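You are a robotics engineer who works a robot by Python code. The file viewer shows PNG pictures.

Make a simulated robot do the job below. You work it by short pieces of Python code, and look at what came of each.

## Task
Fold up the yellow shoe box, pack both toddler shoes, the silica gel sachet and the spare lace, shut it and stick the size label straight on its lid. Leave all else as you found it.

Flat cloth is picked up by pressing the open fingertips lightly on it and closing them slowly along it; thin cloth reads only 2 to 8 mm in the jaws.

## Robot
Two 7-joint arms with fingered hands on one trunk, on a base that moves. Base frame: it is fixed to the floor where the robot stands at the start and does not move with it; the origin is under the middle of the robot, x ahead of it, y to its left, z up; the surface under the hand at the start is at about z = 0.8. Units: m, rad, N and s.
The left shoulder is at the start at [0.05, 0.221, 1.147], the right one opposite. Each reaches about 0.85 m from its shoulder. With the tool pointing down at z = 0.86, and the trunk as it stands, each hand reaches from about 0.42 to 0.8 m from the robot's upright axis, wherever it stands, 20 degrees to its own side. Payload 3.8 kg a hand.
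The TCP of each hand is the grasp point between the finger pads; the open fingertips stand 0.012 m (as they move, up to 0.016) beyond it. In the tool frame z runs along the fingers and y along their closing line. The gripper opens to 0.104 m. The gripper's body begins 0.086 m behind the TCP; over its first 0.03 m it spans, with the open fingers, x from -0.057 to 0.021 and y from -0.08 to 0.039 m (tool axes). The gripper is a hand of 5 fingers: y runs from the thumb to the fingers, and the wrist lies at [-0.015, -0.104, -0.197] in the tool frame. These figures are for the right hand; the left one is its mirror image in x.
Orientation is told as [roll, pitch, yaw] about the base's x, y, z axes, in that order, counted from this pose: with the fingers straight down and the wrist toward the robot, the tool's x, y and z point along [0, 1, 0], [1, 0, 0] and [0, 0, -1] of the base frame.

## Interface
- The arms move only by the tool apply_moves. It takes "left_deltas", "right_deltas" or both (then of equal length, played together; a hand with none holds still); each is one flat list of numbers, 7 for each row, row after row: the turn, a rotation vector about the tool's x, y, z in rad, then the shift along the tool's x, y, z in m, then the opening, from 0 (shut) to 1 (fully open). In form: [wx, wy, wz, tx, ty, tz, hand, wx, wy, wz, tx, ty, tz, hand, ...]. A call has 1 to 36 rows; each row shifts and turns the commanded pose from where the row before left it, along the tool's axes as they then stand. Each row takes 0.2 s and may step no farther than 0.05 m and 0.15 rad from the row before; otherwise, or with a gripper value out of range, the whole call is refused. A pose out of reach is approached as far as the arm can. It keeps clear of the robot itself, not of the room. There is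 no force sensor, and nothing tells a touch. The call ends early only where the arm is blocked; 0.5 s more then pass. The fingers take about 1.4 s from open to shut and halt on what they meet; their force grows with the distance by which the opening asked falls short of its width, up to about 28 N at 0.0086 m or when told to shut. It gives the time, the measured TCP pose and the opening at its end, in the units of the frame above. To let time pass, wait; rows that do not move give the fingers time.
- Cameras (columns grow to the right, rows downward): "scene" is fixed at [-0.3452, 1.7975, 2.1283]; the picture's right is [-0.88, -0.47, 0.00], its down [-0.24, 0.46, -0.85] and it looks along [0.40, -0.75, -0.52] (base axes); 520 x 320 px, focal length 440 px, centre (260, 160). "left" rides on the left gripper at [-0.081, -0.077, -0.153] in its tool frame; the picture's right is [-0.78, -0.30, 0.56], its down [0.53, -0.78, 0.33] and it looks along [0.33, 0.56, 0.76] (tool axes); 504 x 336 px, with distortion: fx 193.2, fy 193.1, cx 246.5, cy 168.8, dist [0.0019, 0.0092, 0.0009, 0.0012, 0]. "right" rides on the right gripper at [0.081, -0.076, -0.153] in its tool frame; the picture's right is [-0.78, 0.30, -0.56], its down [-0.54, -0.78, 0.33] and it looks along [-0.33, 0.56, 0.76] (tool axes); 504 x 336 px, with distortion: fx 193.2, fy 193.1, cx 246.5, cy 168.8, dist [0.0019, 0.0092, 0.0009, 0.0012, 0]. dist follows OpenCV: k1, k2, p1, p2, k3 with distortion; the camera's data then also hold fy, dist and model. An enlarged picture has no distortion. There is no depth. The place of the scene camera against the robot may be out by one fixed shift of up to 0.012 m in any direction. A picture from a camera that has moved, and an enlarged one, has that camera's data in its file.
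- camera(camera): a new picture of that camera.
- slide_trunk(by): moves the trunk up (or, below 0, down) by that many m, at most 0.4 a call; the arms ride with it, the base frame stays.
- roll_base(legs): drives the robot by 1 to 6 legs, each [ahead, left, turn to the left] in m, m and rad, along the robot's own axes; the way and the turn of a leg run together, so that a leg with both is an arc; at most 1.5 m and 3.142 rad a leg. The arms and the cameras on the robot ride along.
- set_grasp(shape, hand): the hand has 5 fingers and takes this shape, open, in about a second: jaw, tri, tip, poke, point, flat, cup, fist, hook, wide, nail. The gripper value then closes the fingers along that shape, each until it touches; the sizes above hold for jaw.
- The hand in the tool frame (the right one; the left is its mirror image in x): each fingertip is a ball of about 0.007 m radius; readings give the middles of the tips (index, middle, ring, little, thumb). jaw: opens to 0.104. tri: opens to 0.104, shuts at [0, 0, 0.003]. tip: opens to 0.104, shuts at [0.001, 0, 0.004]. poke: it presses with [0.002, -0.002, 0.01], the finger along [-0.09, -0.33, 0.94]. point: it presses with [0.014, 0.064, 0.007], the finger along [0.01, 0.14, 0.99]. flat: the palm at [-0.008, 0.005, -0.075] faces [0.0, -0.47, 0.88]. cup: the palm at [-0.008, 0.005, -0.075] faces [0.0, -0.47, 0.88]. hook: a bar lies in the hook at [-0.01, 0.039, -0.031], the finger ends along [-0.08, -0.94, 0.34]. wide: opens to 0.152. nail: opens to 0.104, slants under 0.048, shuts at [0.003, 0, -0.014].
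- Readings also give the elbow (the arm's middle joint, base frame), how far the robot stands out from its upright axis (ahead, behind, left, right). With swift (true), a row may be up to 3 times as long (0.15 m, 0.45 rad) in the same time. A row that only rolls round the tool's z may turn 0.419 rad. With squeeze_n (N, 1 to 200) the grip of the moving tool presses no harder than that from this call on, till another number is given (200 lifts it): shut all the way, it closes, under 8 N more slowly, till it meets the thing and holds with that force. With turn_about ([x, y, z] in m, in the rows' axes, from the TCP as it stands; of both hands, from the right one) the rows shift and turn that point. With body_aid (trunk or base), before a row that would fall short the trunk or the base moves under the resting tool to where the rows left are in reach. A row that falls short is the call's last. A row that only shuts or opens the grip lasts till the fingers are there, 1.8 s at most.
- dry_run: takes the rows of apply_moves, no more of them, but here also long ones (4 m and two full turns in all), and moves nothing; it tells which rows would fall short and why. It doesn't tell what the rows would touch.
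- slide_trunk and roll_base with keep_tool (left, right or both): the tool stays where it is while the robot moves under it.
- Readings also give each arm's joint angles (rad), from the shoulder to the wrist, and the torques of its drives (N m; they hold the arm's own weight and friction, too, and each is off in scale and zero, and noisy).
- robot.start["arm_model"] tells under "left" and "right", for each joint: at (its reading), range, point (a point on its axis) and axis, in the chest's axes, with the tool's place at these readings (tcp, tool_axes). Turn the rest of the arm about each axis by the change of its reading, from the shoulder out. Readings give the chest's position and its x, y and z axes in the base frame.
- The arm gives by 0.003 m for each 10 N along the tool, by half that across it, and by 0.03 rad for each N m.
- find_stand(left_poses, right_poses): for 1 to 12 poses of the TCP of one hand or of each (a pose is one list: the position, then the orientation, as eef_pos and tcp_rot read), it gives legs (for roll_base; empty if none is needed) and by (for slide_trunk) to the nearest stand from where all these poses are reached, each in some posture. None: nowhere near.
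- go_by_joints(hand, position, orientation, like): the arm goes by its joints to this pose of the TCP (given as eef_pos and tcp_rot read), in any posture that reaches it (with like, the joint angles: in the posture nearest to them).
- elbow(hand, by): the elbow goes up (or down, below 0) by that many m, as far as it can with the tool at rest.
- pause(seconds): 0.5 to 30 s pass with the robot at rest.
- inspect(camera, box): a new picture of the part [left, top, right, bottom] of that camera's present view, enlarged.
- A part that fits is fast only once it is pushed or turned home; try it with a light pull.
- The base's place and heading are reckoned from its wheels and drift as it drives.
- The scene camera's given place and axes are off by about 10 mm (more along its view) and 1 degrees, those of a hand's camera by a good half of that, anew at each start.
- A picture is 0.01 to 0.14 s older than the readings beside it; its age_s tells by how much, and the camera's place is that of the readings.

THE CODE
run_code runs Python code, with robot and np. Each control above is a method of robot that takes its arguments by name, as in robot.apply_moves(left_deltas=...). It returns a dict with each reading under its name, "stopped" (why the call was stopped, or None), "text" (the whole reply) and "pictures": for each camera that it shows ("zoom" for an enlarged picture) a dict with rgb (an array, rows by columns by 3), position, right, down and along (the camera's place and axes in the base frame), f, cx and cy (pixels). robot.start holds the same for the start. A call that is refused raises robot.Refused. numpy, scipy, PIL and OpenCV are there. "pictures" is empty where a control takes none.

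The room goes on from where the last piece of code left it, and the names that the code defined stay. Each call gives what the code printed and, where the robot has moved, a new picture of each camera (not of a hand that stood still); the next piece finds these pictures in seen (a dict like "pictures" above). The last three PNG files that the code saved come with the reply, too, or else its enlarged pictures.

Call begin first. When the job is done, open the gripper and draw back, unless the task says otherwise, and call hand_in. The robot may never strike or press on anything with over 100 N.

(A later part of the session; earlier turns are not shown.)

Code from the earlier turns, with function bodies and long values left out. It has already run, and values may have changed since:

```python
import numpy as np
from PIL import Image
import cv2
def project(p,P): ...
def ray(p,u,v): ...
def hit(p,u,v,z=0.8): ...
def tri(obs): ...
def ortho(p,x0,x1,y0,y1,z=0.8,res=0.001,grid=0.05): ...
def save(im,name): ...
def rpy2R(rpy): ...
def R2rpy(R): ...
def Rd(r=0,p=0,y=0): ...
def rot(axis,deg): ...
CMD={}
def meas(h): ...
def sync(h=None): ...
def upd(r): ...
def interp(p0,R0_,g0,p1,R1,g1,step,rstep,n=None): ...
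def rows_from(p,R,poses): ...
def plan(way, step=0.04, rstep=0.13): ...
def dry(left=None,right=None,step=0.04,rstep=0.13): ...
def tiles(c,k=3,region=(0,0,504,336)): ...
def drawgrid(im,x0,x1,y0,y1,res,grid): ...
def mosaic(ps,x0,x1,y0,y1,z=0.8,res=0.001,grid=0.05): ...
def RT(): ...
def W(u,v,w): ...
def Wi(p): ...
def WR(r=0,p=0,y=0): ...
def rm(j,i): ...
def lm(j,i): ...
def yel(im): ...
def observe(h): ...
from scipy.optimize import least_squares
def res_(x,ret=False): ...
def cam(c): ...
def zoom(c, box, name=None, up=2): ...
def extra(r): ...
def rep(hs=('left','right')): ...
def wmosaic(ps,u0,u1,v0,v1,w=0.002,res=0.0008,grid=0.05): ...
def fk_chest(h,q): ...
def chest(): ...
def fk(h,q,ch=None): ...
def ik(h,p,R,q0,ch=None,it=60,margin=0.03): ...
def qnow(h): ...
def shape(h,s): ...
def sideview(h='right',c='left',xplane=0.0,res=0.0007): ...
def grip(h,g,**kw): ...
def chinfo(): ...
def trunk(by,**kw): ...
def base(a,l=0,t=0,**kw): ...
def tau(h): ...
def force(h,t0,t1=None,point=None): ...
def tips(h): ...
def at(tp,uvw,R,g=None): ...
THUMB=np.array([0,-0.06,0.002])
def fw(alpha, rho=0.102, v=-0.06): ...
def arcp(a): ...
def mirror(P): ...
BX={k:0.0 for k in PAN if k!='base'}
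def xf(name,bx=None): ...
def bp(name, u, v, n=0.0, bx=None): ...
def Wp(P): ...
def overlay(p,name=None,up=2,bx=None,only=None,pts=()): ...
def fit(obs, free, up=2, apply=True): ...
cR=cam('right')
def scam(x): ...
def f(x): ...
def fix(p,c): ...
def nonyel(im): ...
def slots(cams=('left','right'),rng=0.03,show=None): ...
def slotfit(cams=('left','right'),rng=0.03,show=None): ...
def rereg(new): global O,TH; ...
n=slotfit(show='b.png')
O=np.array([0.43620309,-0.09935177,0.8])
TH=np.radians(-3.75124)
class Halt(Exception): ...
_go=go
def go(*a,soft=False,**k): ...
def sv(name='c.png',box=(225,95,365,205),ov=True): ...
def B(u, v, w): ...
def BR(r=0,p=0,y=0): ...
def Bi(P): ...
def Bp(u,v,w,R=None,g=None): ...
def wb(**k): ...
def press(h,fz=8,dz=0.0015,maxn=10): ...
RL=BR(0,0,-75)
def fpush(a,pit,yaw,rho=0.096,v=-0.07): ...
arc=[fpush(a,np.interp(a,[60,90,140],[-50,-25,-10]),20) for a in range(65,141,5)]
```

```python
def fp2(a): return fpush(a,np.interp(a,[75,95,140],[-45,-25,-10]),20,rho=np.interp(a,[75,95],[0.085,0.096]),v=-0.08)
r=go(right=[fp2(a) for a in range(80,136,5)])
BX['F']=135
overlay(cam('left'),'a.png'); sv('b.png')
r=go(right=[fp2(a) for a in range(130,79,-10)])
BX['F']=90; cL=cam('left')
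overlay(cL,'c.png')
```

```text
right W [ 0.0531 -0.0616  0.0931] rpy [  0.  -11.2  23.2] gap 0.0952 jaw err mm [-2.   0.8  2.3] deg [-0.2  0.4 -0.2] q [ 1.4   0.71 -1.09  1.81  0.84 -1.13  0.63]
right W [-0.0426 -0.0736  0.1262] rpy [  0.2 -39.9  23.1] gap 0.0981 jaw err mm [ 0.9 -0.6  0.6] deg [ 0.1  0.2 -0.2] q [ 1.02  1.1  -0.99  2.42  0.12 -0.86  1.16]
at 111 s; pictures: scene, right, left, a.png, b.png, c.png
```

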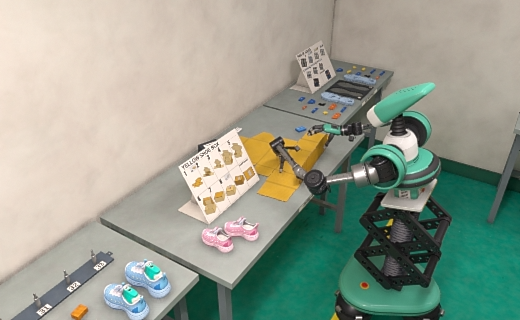

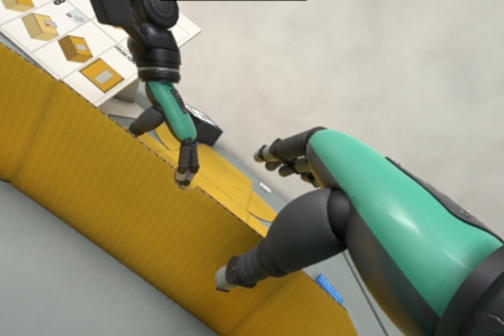

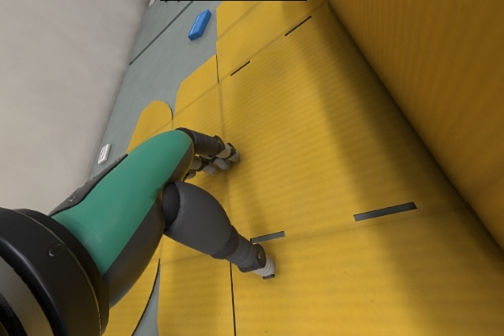

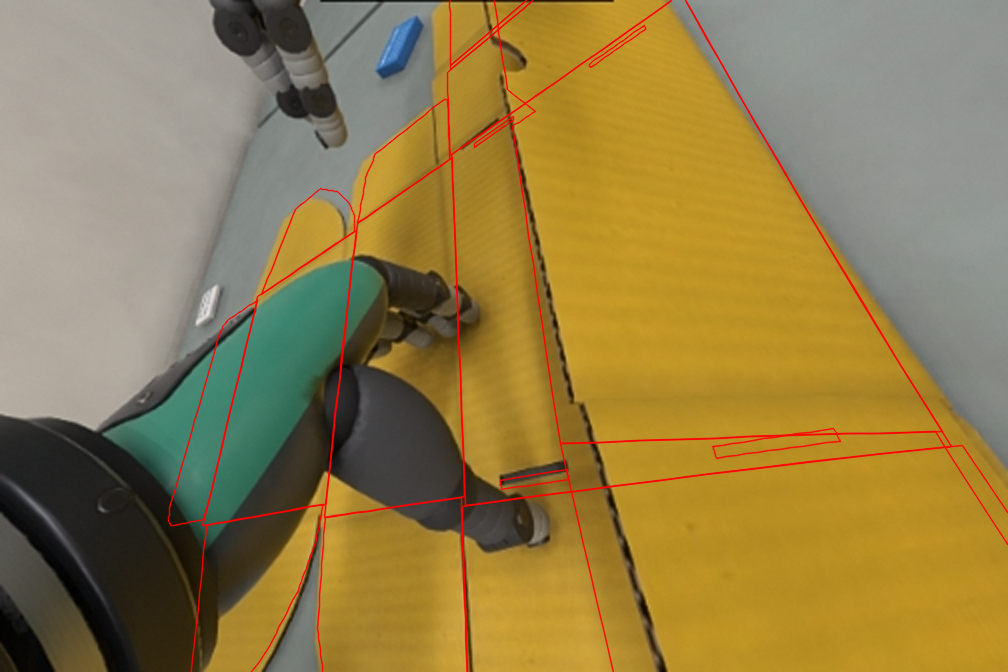

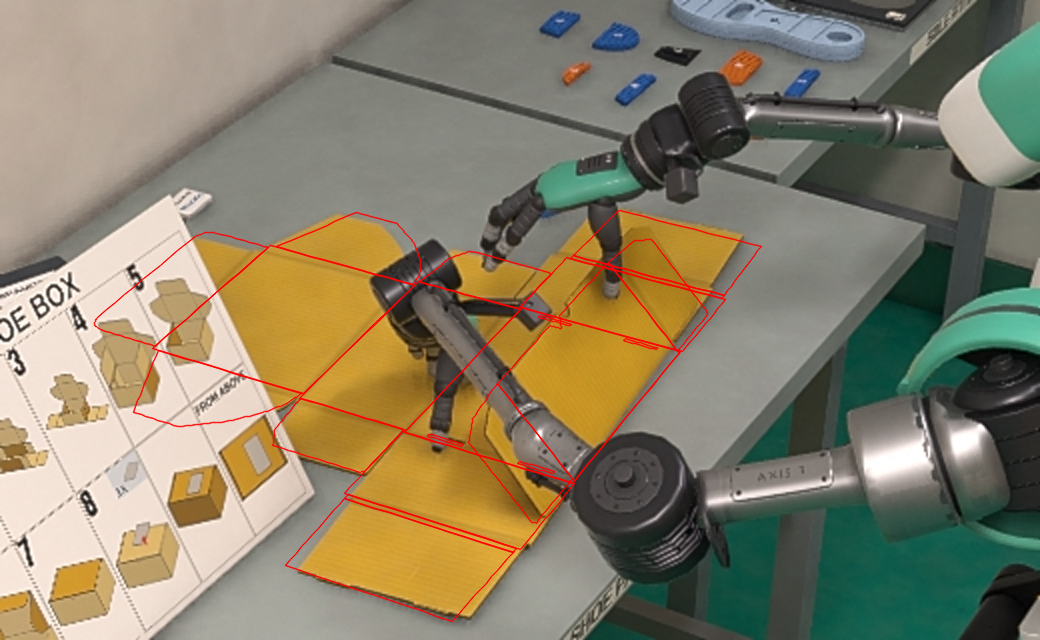

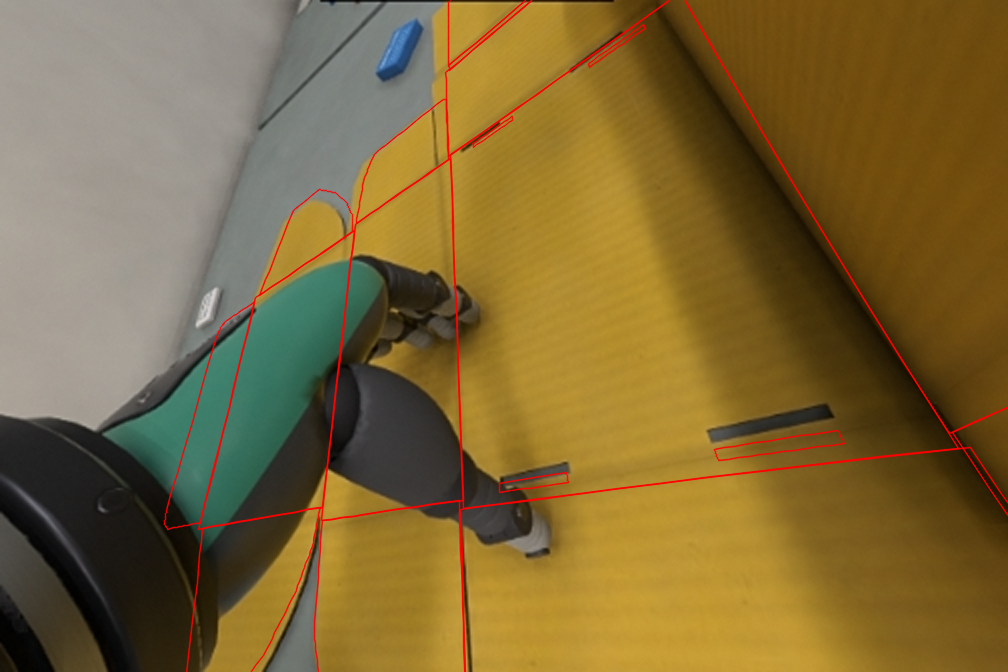

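```python
n=slotfit(('left',)); BX.update(n)
go(right=fpush(75,-35,25,rho=0.092,v=-0.12))
cR=cam('right'); overlay(cR,'a.png'); cS=sv('b.png')
```

```text
too few slots [('left', -1, 1, array([-0.03082684,  0.10778775]))]
Traceback (most recent call last):
  File "code28", line 2, in <module>
    n=slotfit(('left',)); BX.update(n)
                          ~~~~~~~~~^^^
TypeError: 'NoneType' object is not iterable
at 111 s; pictures: 326_zoom.png, 327_zoom.png, 328_zoom.png
```

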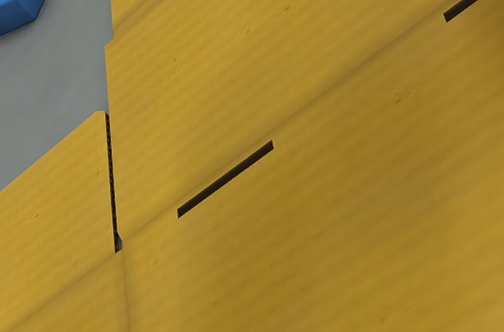

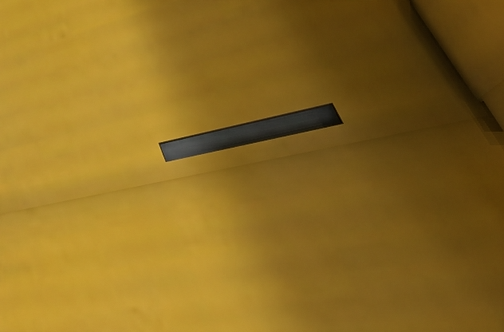

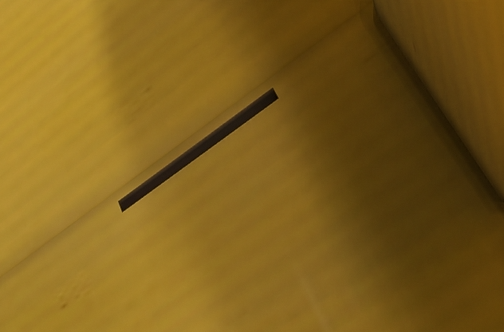

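```python
def nonyel(im):
    f=im.astype(np.float32); d=f[...,0]-f[...,2]
    bg=cv2.medianBlur(np.clip(d,0,255).astype(np.uint8),41).astype(np.float32)
    return (d<0.5*bg)|(d/(f.sum(-1)+30)<0.12)
n=slotfit(('left',)); BX.update(n)
go(right=fpush(75,-35,25,rho=0.092,v=-0.12))
cR=cam('right'); overlay(cR,'a.png'); cS=sv('b.png')
```

```text
slots [('l', 1, 1), ('l', 1, -1), ('l', -1, 1), ('l', -1, -1)] pose [27.7 -8.1  6.2] res [ 0.6  0.7  0.7 -0.5 -0.7  0.6 -0.6 -0.8]
right W [-0.0374 -0.1139  0.1235] rpy [  0.1 -35.1  31. ] gap 0.0981 jaw err mm [0.6 1.6 0.4] deg [ 0.1 -0.1 -0.1] q [ 1.11  1.31 -1.    2.34  0.51 -0.55  0.93]
at 112 s; pictures: scene, right, a.png, b.png
```

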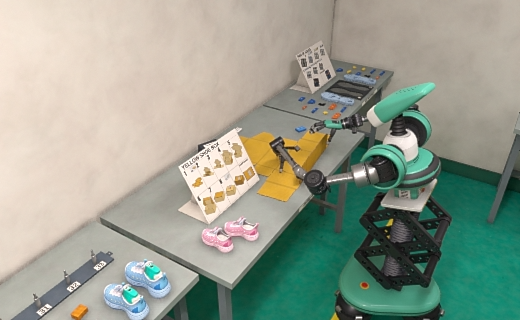

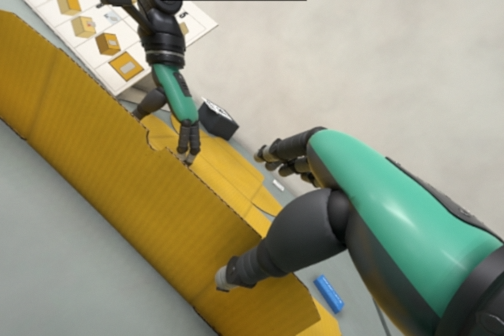

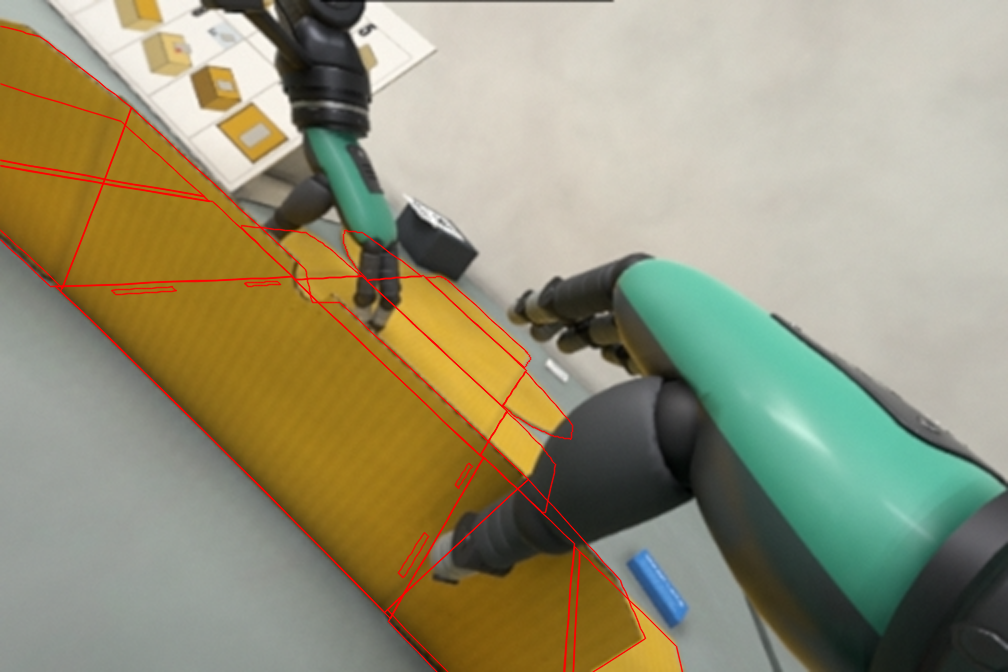

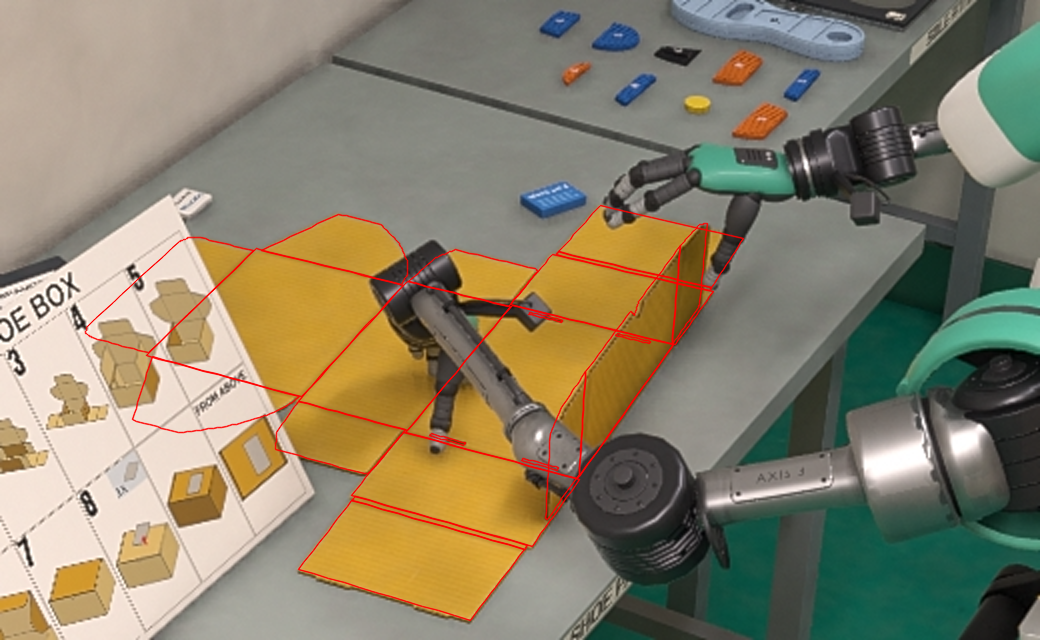

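```python
BX['F']=91
go(right=[(W(-0.03,-0.14,0.22),WR(0,-25,30)),(W(0.0,-0.33,0.22),WR(0,-5,60))])
go(left=[Bp(0.058,0.09,0.06),Bp(0.0,0.05,0.16,BR(0,0,-30)),Bp(-0.086,0.0,0.16,BR(0,0,0),0.6),Bp(-0.086,0.0,0.075,BR(0,0,0),0.6)])
print(Bi(tips('left')).round(3))
overlay(cam('left'),'a.png'); overlay(cam('right'),'b.png')
```

```text
right W [-0.0004 -0.3287  0.2205] rpy [ 0.1 -5.2 60.2] gap 0.0981 jaw err mm [-0.4  1.3  0.5] deg [ 0.2 -0.1  0.2] q [ 1.63  1.1  -0.89  1.35  1.91 -1.54 -0.75]
left W [-0.056  -0.0188  0.0736] rpy [ 0.1 -0.1  6.3] gap 0.0616 jaw err mm [ 1.8 -1.4 -1.4] deg [ 0.1 -0.   0.1] q [ 1.58  0.35 -1.36  1.89  0.75 -1.75  1.49]
[[-0.048 -0.008  0.069]
 [-0.046  0.01   0.069]
 [-0.046  0.025  0.073]
 [-0.044  0.042  0.086]
 [-0.124 -0.001  0.07 ]]
at 118 s; pictures: scene, right, left, a.png, b.png
```

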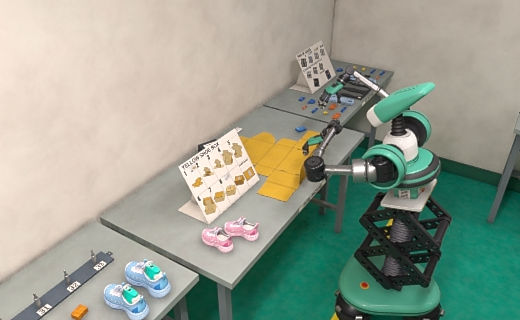

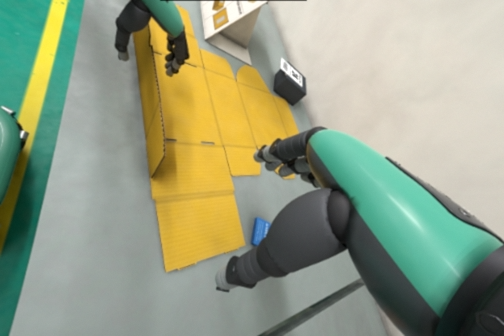

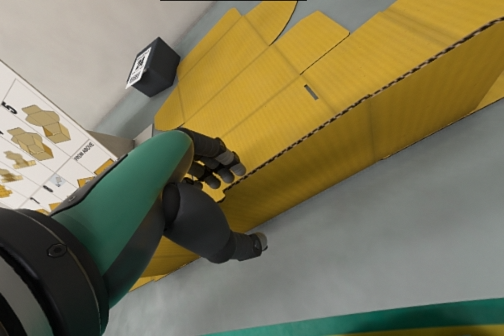

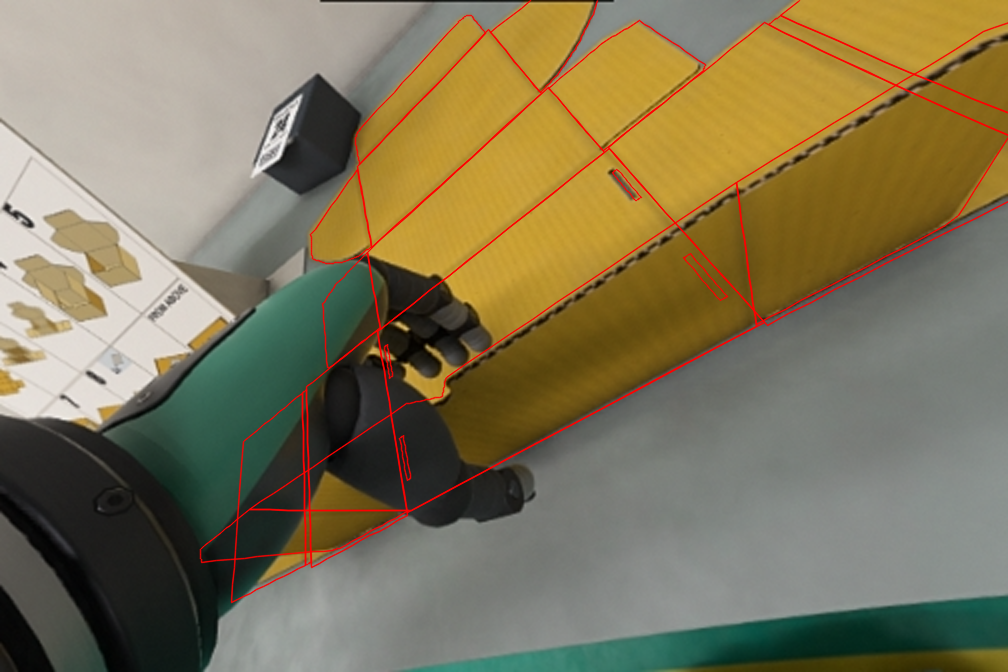

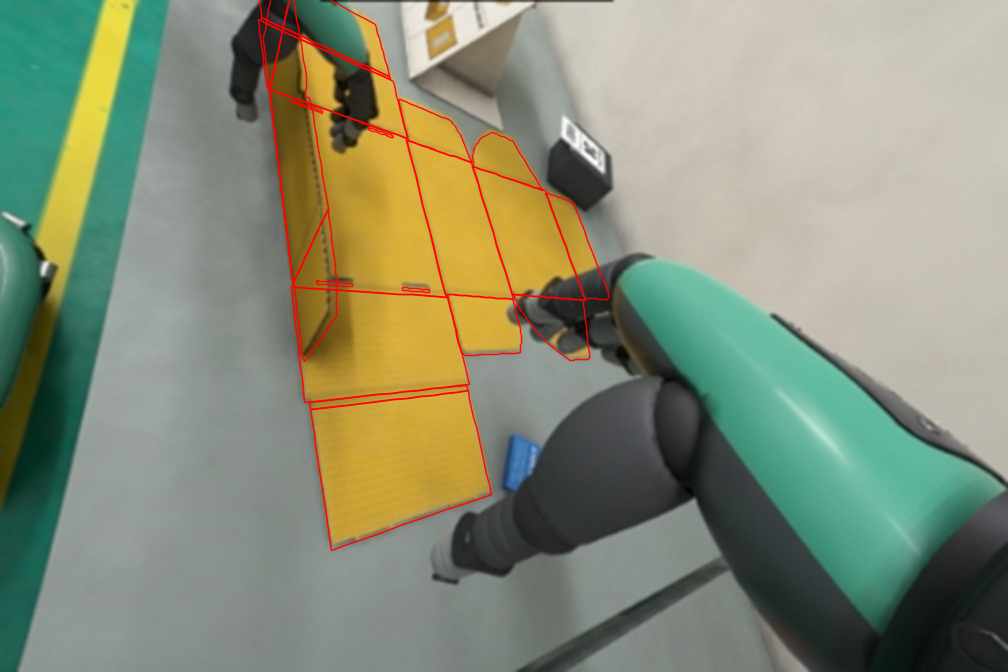

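```python
BX['F']=89
r=grip('left',0.0,squeeze_n=20); print(r['left_finger_gap'],Bi(tips('left')).round(3))
BX.update(u=-0.07,v=-0.04,th=0.0)
go(left=Bp(-0.086,0.0,0.078,BR(0,0,0)),step=0.015,rstep=0.04)
n=slotfit(); 
if n: BX.update(n)
overlay(cam('left'),'a.png'); overlay(cam('right'),'b.png')
```

```text
0.0001 [[-0.082 -0.01   0.071]
 [-0.081  0.009  0.071]
 [-0.081  0.025  0.074]
 [-0.082  0.04   0.085]
 [-0.094 -0.003  0.071]]
left W [-0.1546 -0.0416  0.078 ] rpy [ 0.1 -0.1 -0. ] gap 0.0 jaw err mm [ 1.4 -1.6  0. ] deg [ 0.1 -0.1 -0. ] q [ 1.7   0.32 -1.47  2.15  0.88 -1.82  1.71]
slots [('l', 1, -1), ('r', -1, -1)] pose [-56.9 -18.4   6.3] res [-0.8 -0.1  0.8  0.1]
at 123 s; pictures: scene, left, a.png, b.png
```

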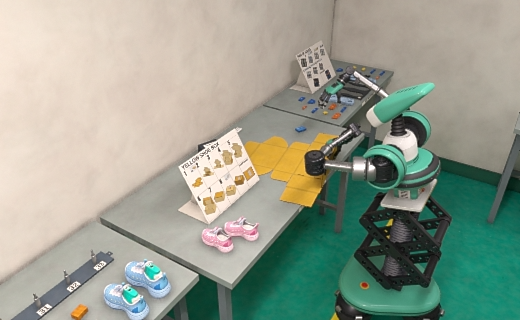

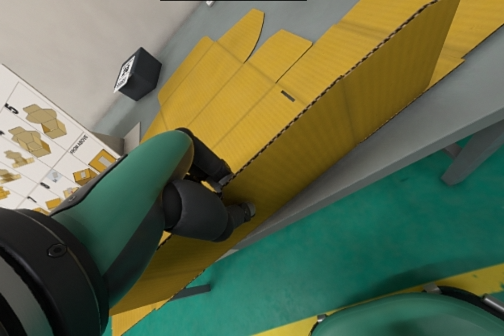

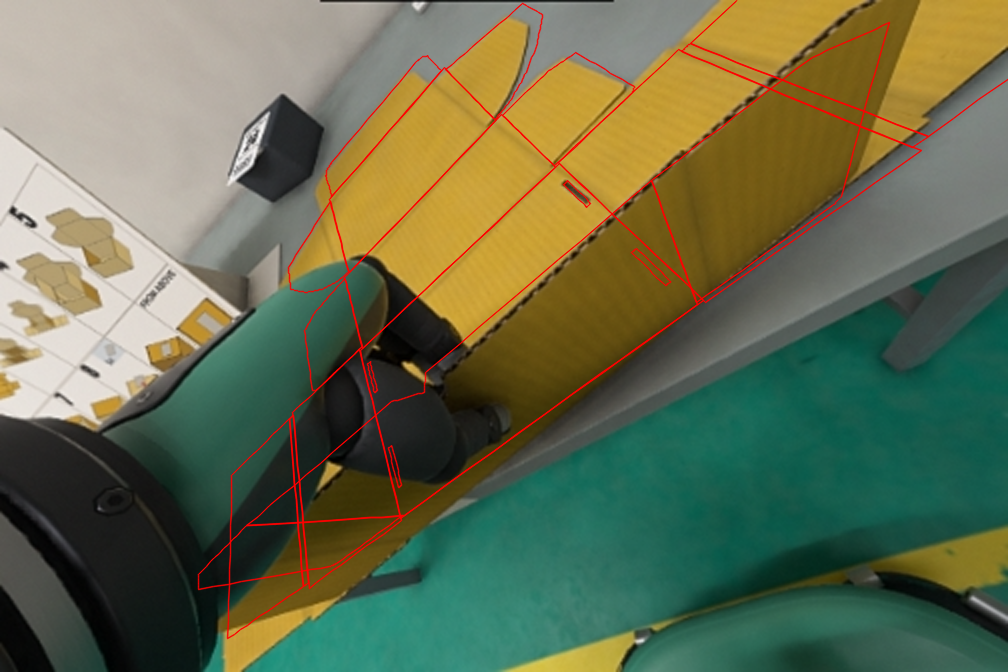

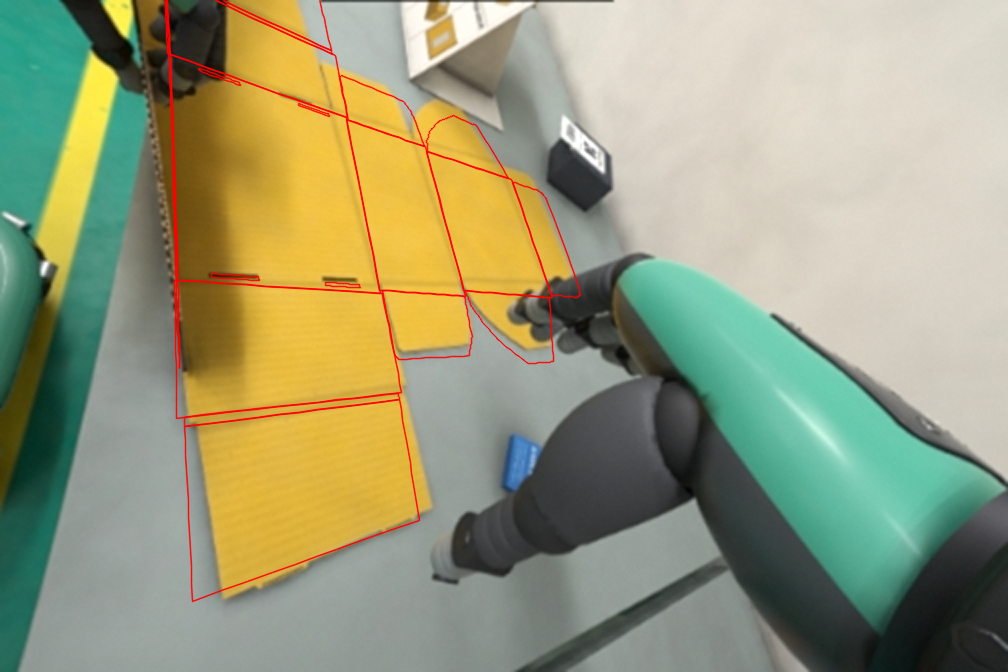

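```python
BX.update(u=-0.064,v=-0.024,th=9.5)
n=slotfit(); BX.update(n)
pv=B(-0.086,0,0)
RR=WR(0,0,50)
go(right=[Bp(0.0,-0.29,0.08,RR,0.3),Bp(0.0,-0.29,0.021,RR,0.3)])
press('right',fz=4)
p0=Wi(CMD['right'][0]); th0=BX['th']
go(right=[(W(*(pv+rot([0,0,1],-th0*t)@(p0-pv))),rot([0,0,1],-th0*t)@RR) for t in (0.25,0.5,0.75,1.0)],step=0.012)
go(right=(CMD['right'][0]+[0,0,0.1],None))
c=pv+np.array([0.086,0,0]); BX.update(u=c[0],v=c[1],th=0)
n=slotfit()
if n: BX.update(n)
overlay(cam('right'),'b.png')
```

```text
slots [('l', 1, -1), ('l', 1, -1), ('r', 1, 1), ('r', 1, -1), ('r', -1, -1)] pose [-58.8 -23.2  11.9] res [-36.5  15.5   8.5   1.4   5.   -6.   11.5  -3.5  11.6  -7.4]
right W [ 0.0035 -0.3081  0.0226] rpy [ 0.1 -0.2 50. ] gap 0.0333 jaw err mm [ 2.4 -1.1  1.6] deg [ 0.2 -0.1  0. ] q [ 1.25  1.19 -1.01  1.57  1.75 -1.06 -0.65]
right press 6 F [-0.7  0.3  4.6] lag mm 3.0 tips w [0.0107 0.0112 0.0143 0.0268 0.0118] TCP [ 2.000e-04 -2.896e-01  1.500e-02]
right W [-0.0555 -0.3301  0.0146] rpy [-0.3 -0.1 38.4] gap 0.0315 jaw err mm [1.4 0.9 2.6] deg [-0.2 -0.3  0.3] q [ 1.12  1.47 -1.02  1.86  1.71 -0.85 -0.39]
right W [-0.0569 -0.3317  0.112 ] rpy [-0.1  0.1 37.8] gap 0.0322 jaw err mm [ 0.  -0.7 -0. ] deg [-0.1 -0.  -0.2] q [ 1.25  1.48 -0.87  1.88  1.76 -1.1  -0.32]
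slots [('l', 1, -1), ('r', 1, -1), ('r', -1, -1)] pose [-61.4 -25.    3. ] res [ 0.1  1.7  0.2 -1.7 -0.2 -0. ]
at 132 s; pictures: scene, right, b.png
```

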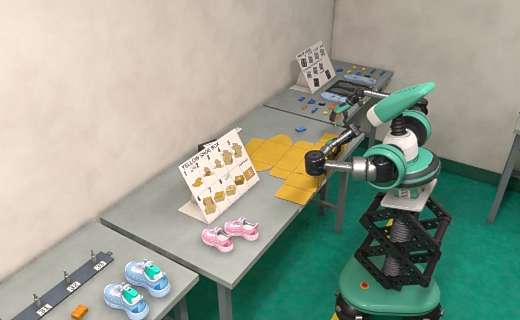

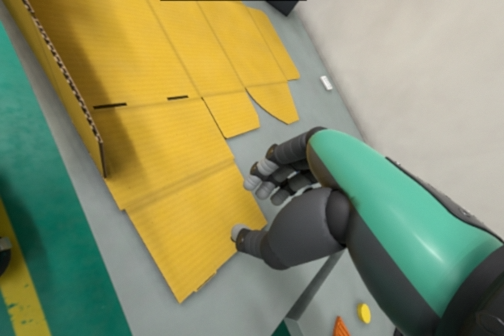

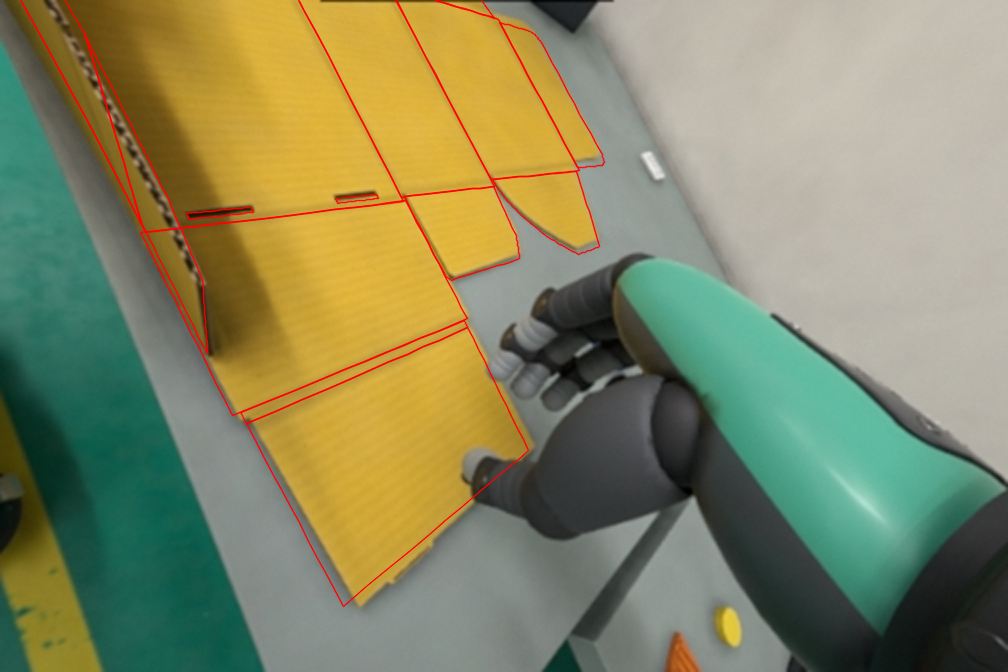

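```python
def slotfit(cams=('left','right'),rng=0.03,show=None):
    o=slots(cams,rng,show)
    while True:
        if len({(a[1],a[2]) for a in o})<2: print('too few slots',o); return None
        f=lambda x: np.concatenate([(rot([0,0,1],x[2])[:2,:2]@[su*0.0464,sv*0.1221]+x[:2]/1000-P)*1000 for c,su,sv,P in o])
        s=least_squares(f,[BX['u']*1000,BX['v']*1000,BX['th']]); e=np.linalg.norm(s.fun.reshape(-1,2),axis=1)
        if e.max()<4: break
        o.pop(int(e.argmax()))
    print('slots',[(a[0][0],a[1],a[2]) for a in o],'pose',s.x.round(1),'res',s.fun.round(1))
    return dict(u=s.x[0]/1000,v=s.x[1]/1000,th=s.x[2])
BX['th']=4.0
shape('right','flat')
MID=np.array([-0.0115,0.104,-0.019])
go(right=at(MID,B(0.15,-0.27,0.07),BR(0,-5,68)))
print(Bi(tips('right')).round(3))
go(left=(CMD['left'][0]+[0,0,0.14],None),step=0.015)
overlay(cam('right'),'b.png'); cS=sv('c.png',ov=False)
```

```text
right W [ 0.0665 -0.3784  0.0434] rpy [ 0.2 -5.2 71.9] gap 0.096 flat err mm [ 1.9 -1.1  1.4] deg [ 0.3  0.1 -0.1] q [ 1.54  0.78 -1.    0.63  1.88 -1.56 -1.46]
[[ 0.126 -0.27   0.077]
 [ 0.151 -0.272  0.069]
 [ 0.168 -0.286  0.076]
 [ 0.181 -0.316  0.086]
 [ 0.084 -0.299  0.096]]
left W [-0.1542 -0.0408  0.218 ] rpy [-0.1 -0.1 -0.1] gap 0.0 jaw err mm [ 1.8 -0.8  0. ] deg [-0.1 -0.1 -0.1] q [ 2.19  0.34 -1.42  2.04  1.37 -1.74  1.67]
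at 137 s; pictures: scene, right, left, b.png, c.png
```

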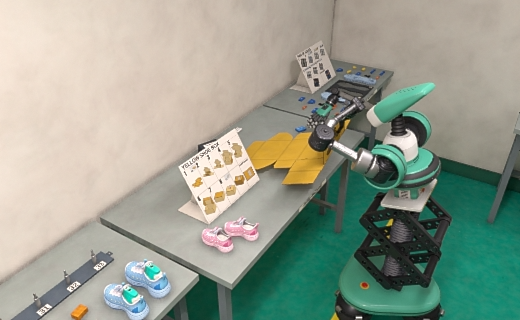

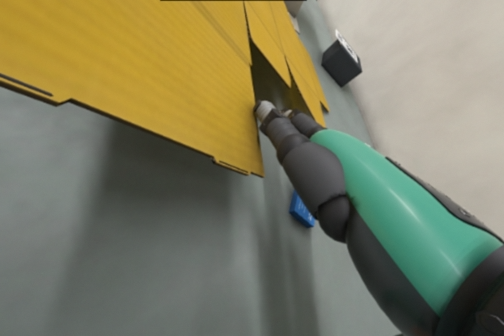

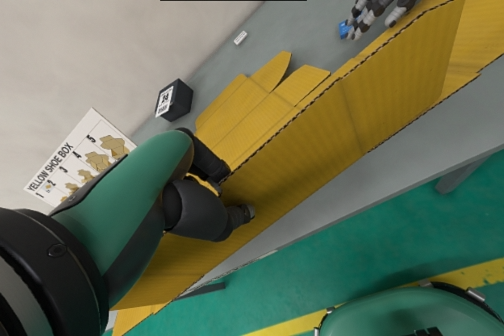

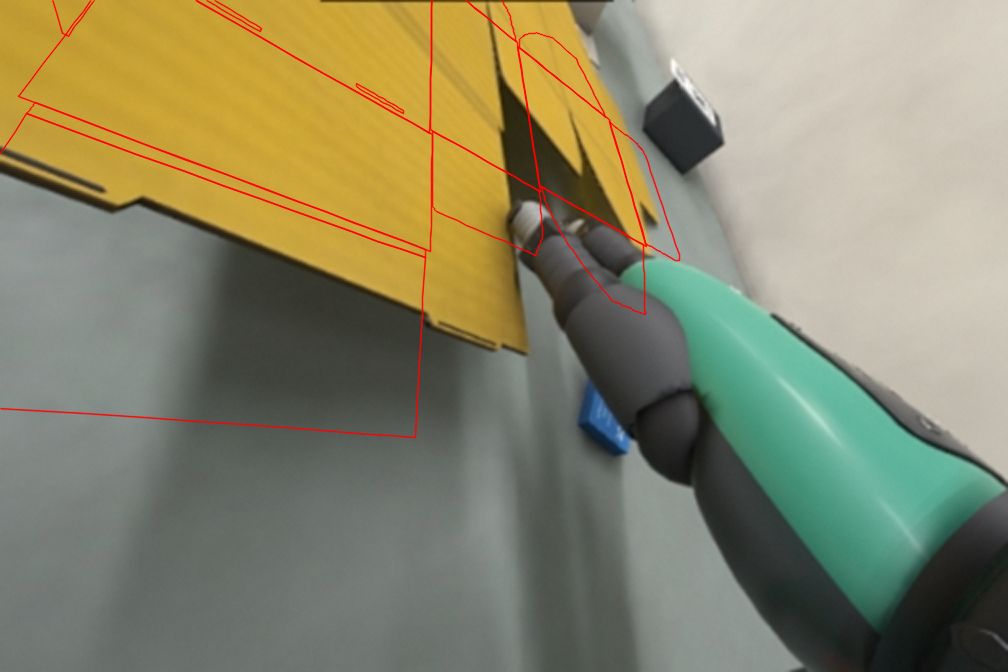

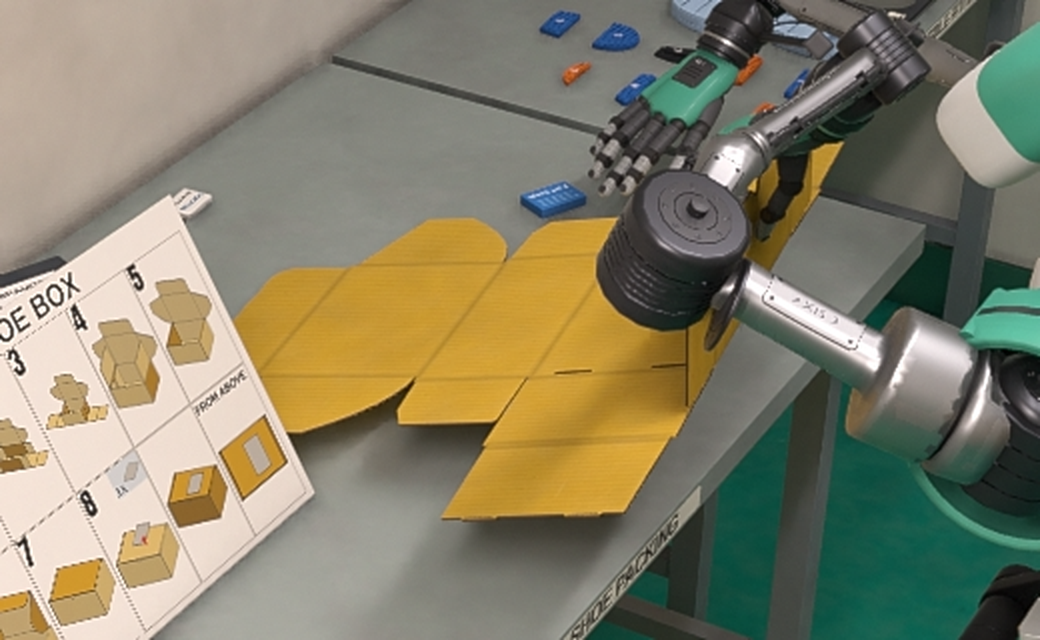

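```python
BX0=dict(BX)
cR=cam('right')
BX.update(w=0.11,ry=15,F=75)
fit([(cS,'iL',0.081,0.363,443,518),(cS,'iL',-0.081,0.363,626,512),(cS,'eBL',0.183,0.207,398,421),(cS,'eBL',0.0885,0.205,501,421),(cS,'base',0.0464,0.122,573,371),(cS,'base',-0.0464,0.122,667,366),(cS,'dR',0.327,-0.2225,431,219),(cS,'dR',0.277,-0.2225,471,218),(cS,'lid',0.372,-0.117,352,266),(cS,'lid',0.2015,0.117,414,379),
 (cR,'iR',0.081,-0.363,528,353),(cR,'sR',0.088,-0.243,501,131),(cR,'eBR',0.183,-0.207,581,176),(cR,'dR',0.327,-0.2225,647,243)],['u','v','w','th','ry','rx','B','lid','sL','sR'])
overlay(cR,'b.png'); overlay(cS,'c.png')
for k,u,v in [('eBR',0.0885,-0.207),('eBR',0.183,-0.207),('B',0.086,-0.125),('B',0.2,-0.125),('dR',0.277,-0.2225),('sR',0.088,-0.243),('iR',0.081,-0.363),('base',-0.086,0)]: print(k,u,v,bp(k,u,v).round(3))
print(tips('right').round(3))
```

```text
{'u': -0.0852, 'v': -0.017, 'w': 0.1226, 'th': 9.8552, 'ry': 18.1213, 'rx': 1.7381, 'B': 3.1983, 'lid': 2.254, 'sL': -1.1802, 'sR': -1.2207} res mm [ 0.4  0.7  1.2 -1.2  1.5  1.7 -2.1 -0.2  0.2  1.6  4.  -0.3 -5.9  1.3
 -1.5  1.8 -4.4 -1.5  3.2 -3.2 -2.4 -4.4 -1.6 -5.1 -3.8 -6.   5.8 16.6]
eBR 0.0885 -0.207 [ 0.031 -0.207  0.089]
eBR 0.183 -0.207 [ 0.121 -0.191  0.065]
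B 0.086 -0.125 [ 0.016 -0.126  0.092]
B 0.2 -0.125 [ 0.124 -0.108  0.063]
dR 0.277 -0.2225 [ 0.214 -0.191  0.043]
sR 0.088 -0.243 [ 0.036 -0.242  0.086]
iR 0.081 -0.363 [ 0.048 -0.362  0.082]
base -0.086 0 [-0.166 -0.031  0.149]
[[ 0.082 -0.285  0.076]
 [ 0.107 -0.285  0.067]
 [ 0.125 -0.298  0.075]
 [ 0.14  -0.327  0.085]
 [ 0.042 -0.317  0.095]]
at 137 s; pictures: b.png, c.png
```

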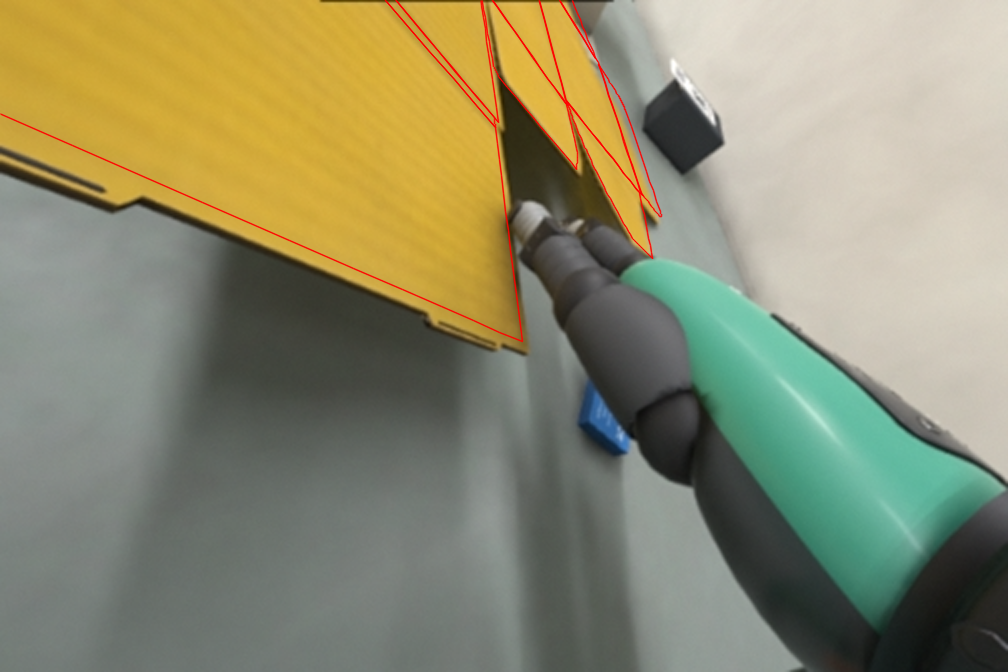

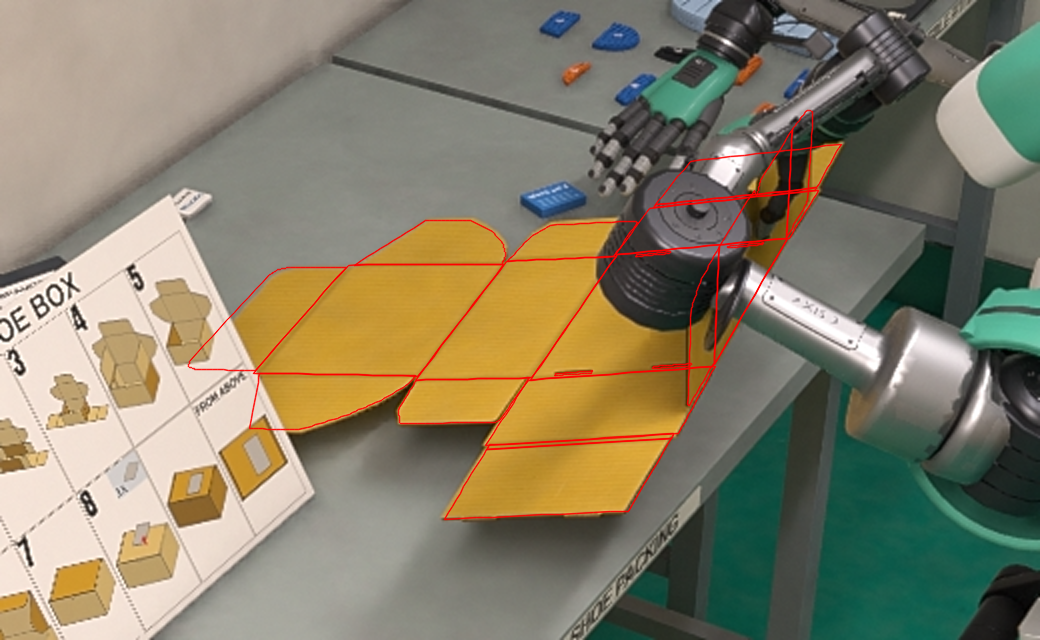

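```python
go(right=at(MID,(0.125,-0.31,0.07),WR(0,-5,70)))
go(left=(CMD['left'][0],WR(0,0,-12)),rstep=0.04)
BX.update(th=0,v=-0.033,u=-0.084)
cR=cam('right'); overlay(cR,'b.png'); cS=sv('c.png')
```

```text
NOTE: ['right hand out of reach, approached as far as the arm can: row 1 (row 1: the arm is stretched; short by 0.008 m and 0.0 rad)']
right W [ 0.0752 -0.3965  0.0429] rpy [-0.1 -5.  70.3] gap 0.096 flat err mm [-4.1  5.4  0.9] deg [ 0.  -0.1  0.3] q [ 1.66  0.61 -1.01  0.23  1.82 -1.61 -1.63]
Traceback (most recent call last):
  File "code35", line 2, in <module>
    go(right=at(MID,(0.125,-0.31,0.07),WR(0,-5,70)))
    ~~^^^^^^^^^^^^^^^^^^^^^^^^^^^^^^^^^^^^^^^^^^^^^^
  File "code25", line 7, in go
    if not r['ok'] and not soft: raise Halt('move fell short')
                                 ^^^^^^^^^^^^^^^^^^^^^^^^^^^^^
Halt: move fell short
at 138 s; pictures: scene, right
```

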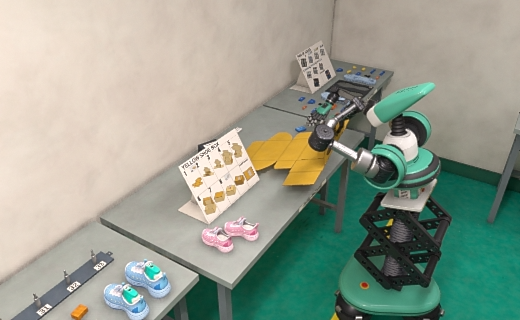

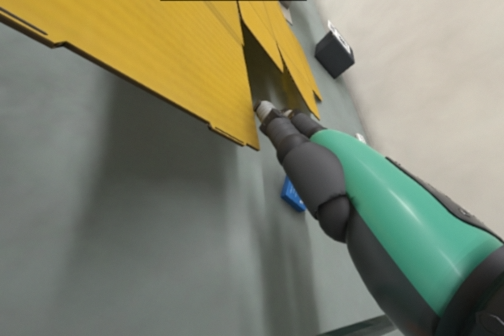

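```python
go(left=(CMD['left'][0],WR(0,0,-12)),rstep=0.04)
BX.update(th=0,v=-0.033,u=-0.084)
cR=cam('right'); overlay(cR,'b.png'); cS=sv('c.png'); print(tips('right').round(3))
```

```text
left W [-0.1542 -0.039   0.218 ] rpy [ -0.1   0.1 -11.6] gap 0.0 jaw err mm [1.8 1.  0. ] deg [-0.1  0.1  0.4] q [ 2.14  0.41 -1.39  2.08  1.35 -1.63  1.47]
[[ 0.095 -0.304  0.076]
 [ 0.12  -0.305  0.067]
 [ 0.137 -0.318  0.075]
 [ 0.152 -0.347  0.085]
 [ 0.054 -0.334  0.094]]
at 140 s; pictures: scene, left, b.png, c.png
```

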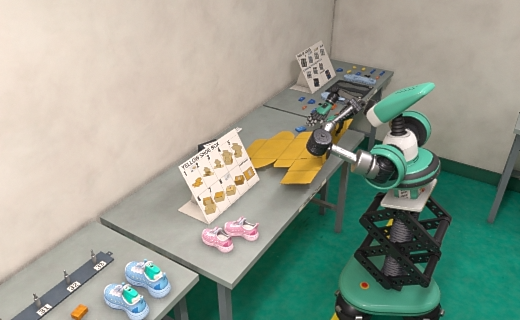

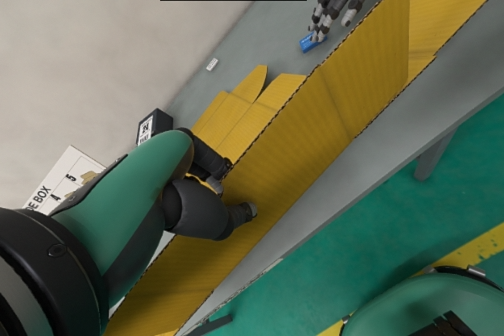

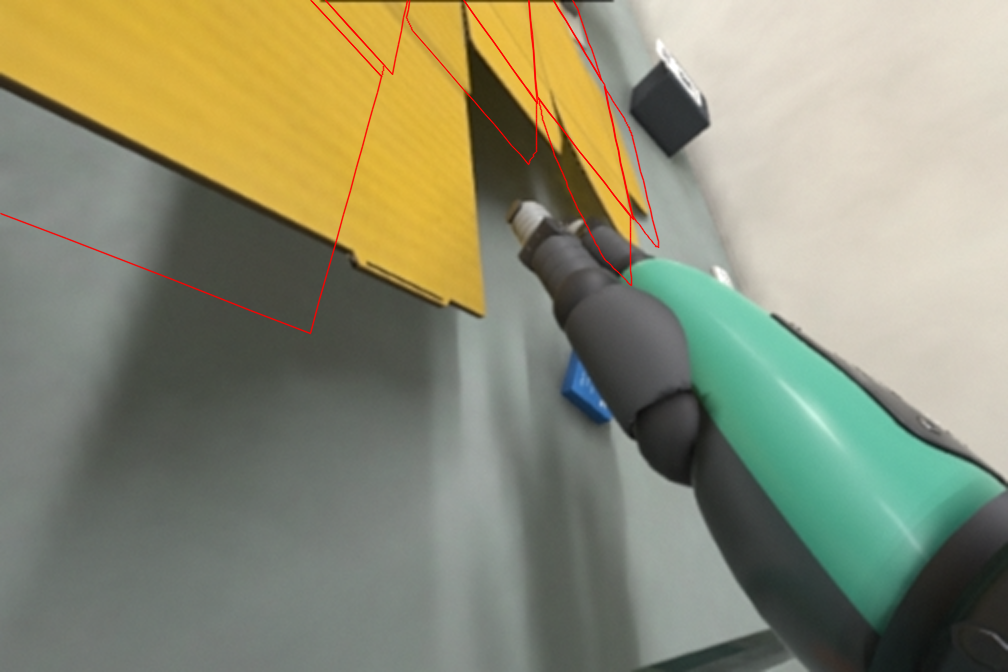

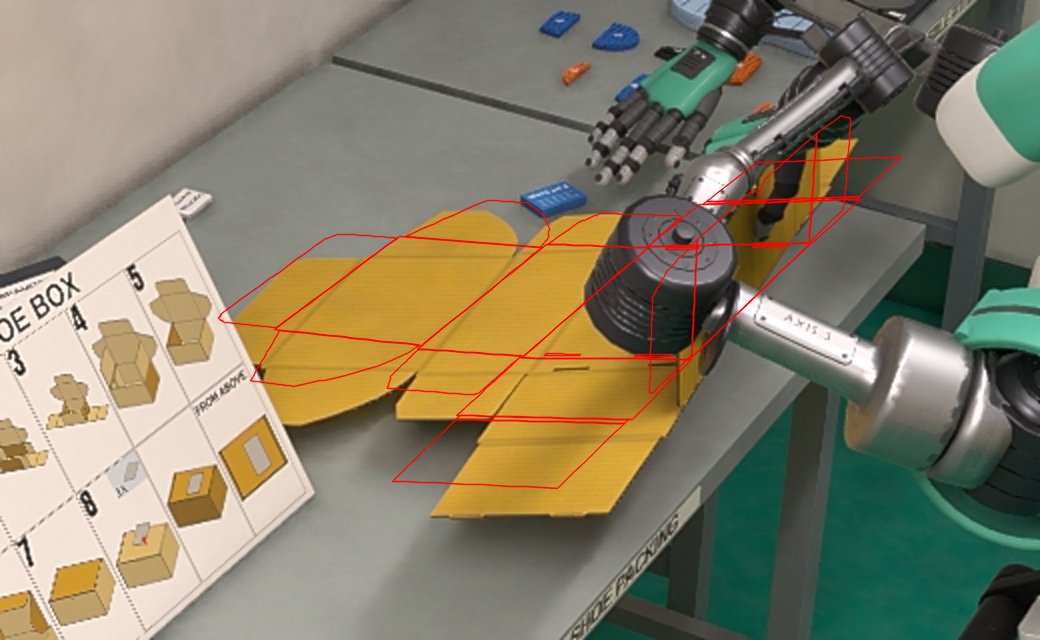

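```python
fit([(cS,'iL',0.081,0.363,431,516),(cS,'iL',-0.081,0.363,611,512),(cS,'eBL',0.183,0.207,397,417),(cS,'base',0.0464,0.122,571,368),(cS,'dR',0.327,-0.2225,443,212),(cS,'dR',0.277,-0.2225,483,211),(cS,'lid',0.2015,0.117,417,372),
 (cR,'iR',0.081,-0.363,484,316),(cR,'sR',0.088,-0.243,467,95),(cR,'eBR',0.183,-0.207,561,153),(cR,'eBR',0.0885,-0.205,469,38)],['u','v','w','th','ry','rx','B','sR'])
for k,u,v in [('eBR',0.0885,-0.207),('eBR',0.183,-0.207),('B',0.086,-0.125),('B',0.2,-0.125),('dR',0.277,-0.2225),('sR',0.088,-0.243),('iR',0.081,-0.363),('base',-0.086,0)]: print(k,u,v,bp(k,u,v).round(3))
RH=WR(0,-8,78)
path=[at(MID,(0.115,-0.27,0.03),RH),at(MID,(0.105,-0.21,0.016),RH),at(MID,(0.105,-0.085,0.015),RH)]
dry(right=path)
```

```text
{'u': -0.0806, 'v': -0.0278, 'w': 0.1209, 'th': 7.2045, 'ry': 18.1387, 'rx': 0.1039, 'B': 1.857, 'sR': -2.0813} res mm [ 0.3 -0.2 -0.9  0.2  0.3  1.3 -1.   0.3 -2.7 -0.3  0.6  0.   1.8 -1.8
 -0.5  1.8  1.1 -1.5 -1.5  0.9 -0.4 -0.7]
eBR 0.0885 -0.207 [ 0.029 -0.223  0.093]
eBR 0.183 -0.207 [ 0.119 -0.211  0.067]
B 0.086 -0.125 [ 0.016 -0.142  0.094]
B 0.2 -0.125 [ 0.125 -0.128  0.062]
dR 0.277 -0.2225 [ 0.211 -0.215  0.043]
sR 0.088 -0.243 [ 0.031 -0.259  0.089]
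iR 0.081 -0.363 [ 0.038 -0.379  0.087]
base -0.086 0 [-0.162 -0.038  0.148]
right hand would fall short: row 1, 2 (row 1: the arm is stretched; short by 0.019 m and 0.052 rad; another posture of the arm reaches the last pose; with body_aid the robot looks for a place from which the rows are in reach)
right fingertips at the last pose, as now bent (base frame): [[0.511, -0.192, 0.819], [0.535, -0.19, 0.81], [0.553, -0.203, 0.818], [0.569, -0.232, 0.827], [0.471, -0.224, 0.835]]
at 140 s; pictures: scene
```

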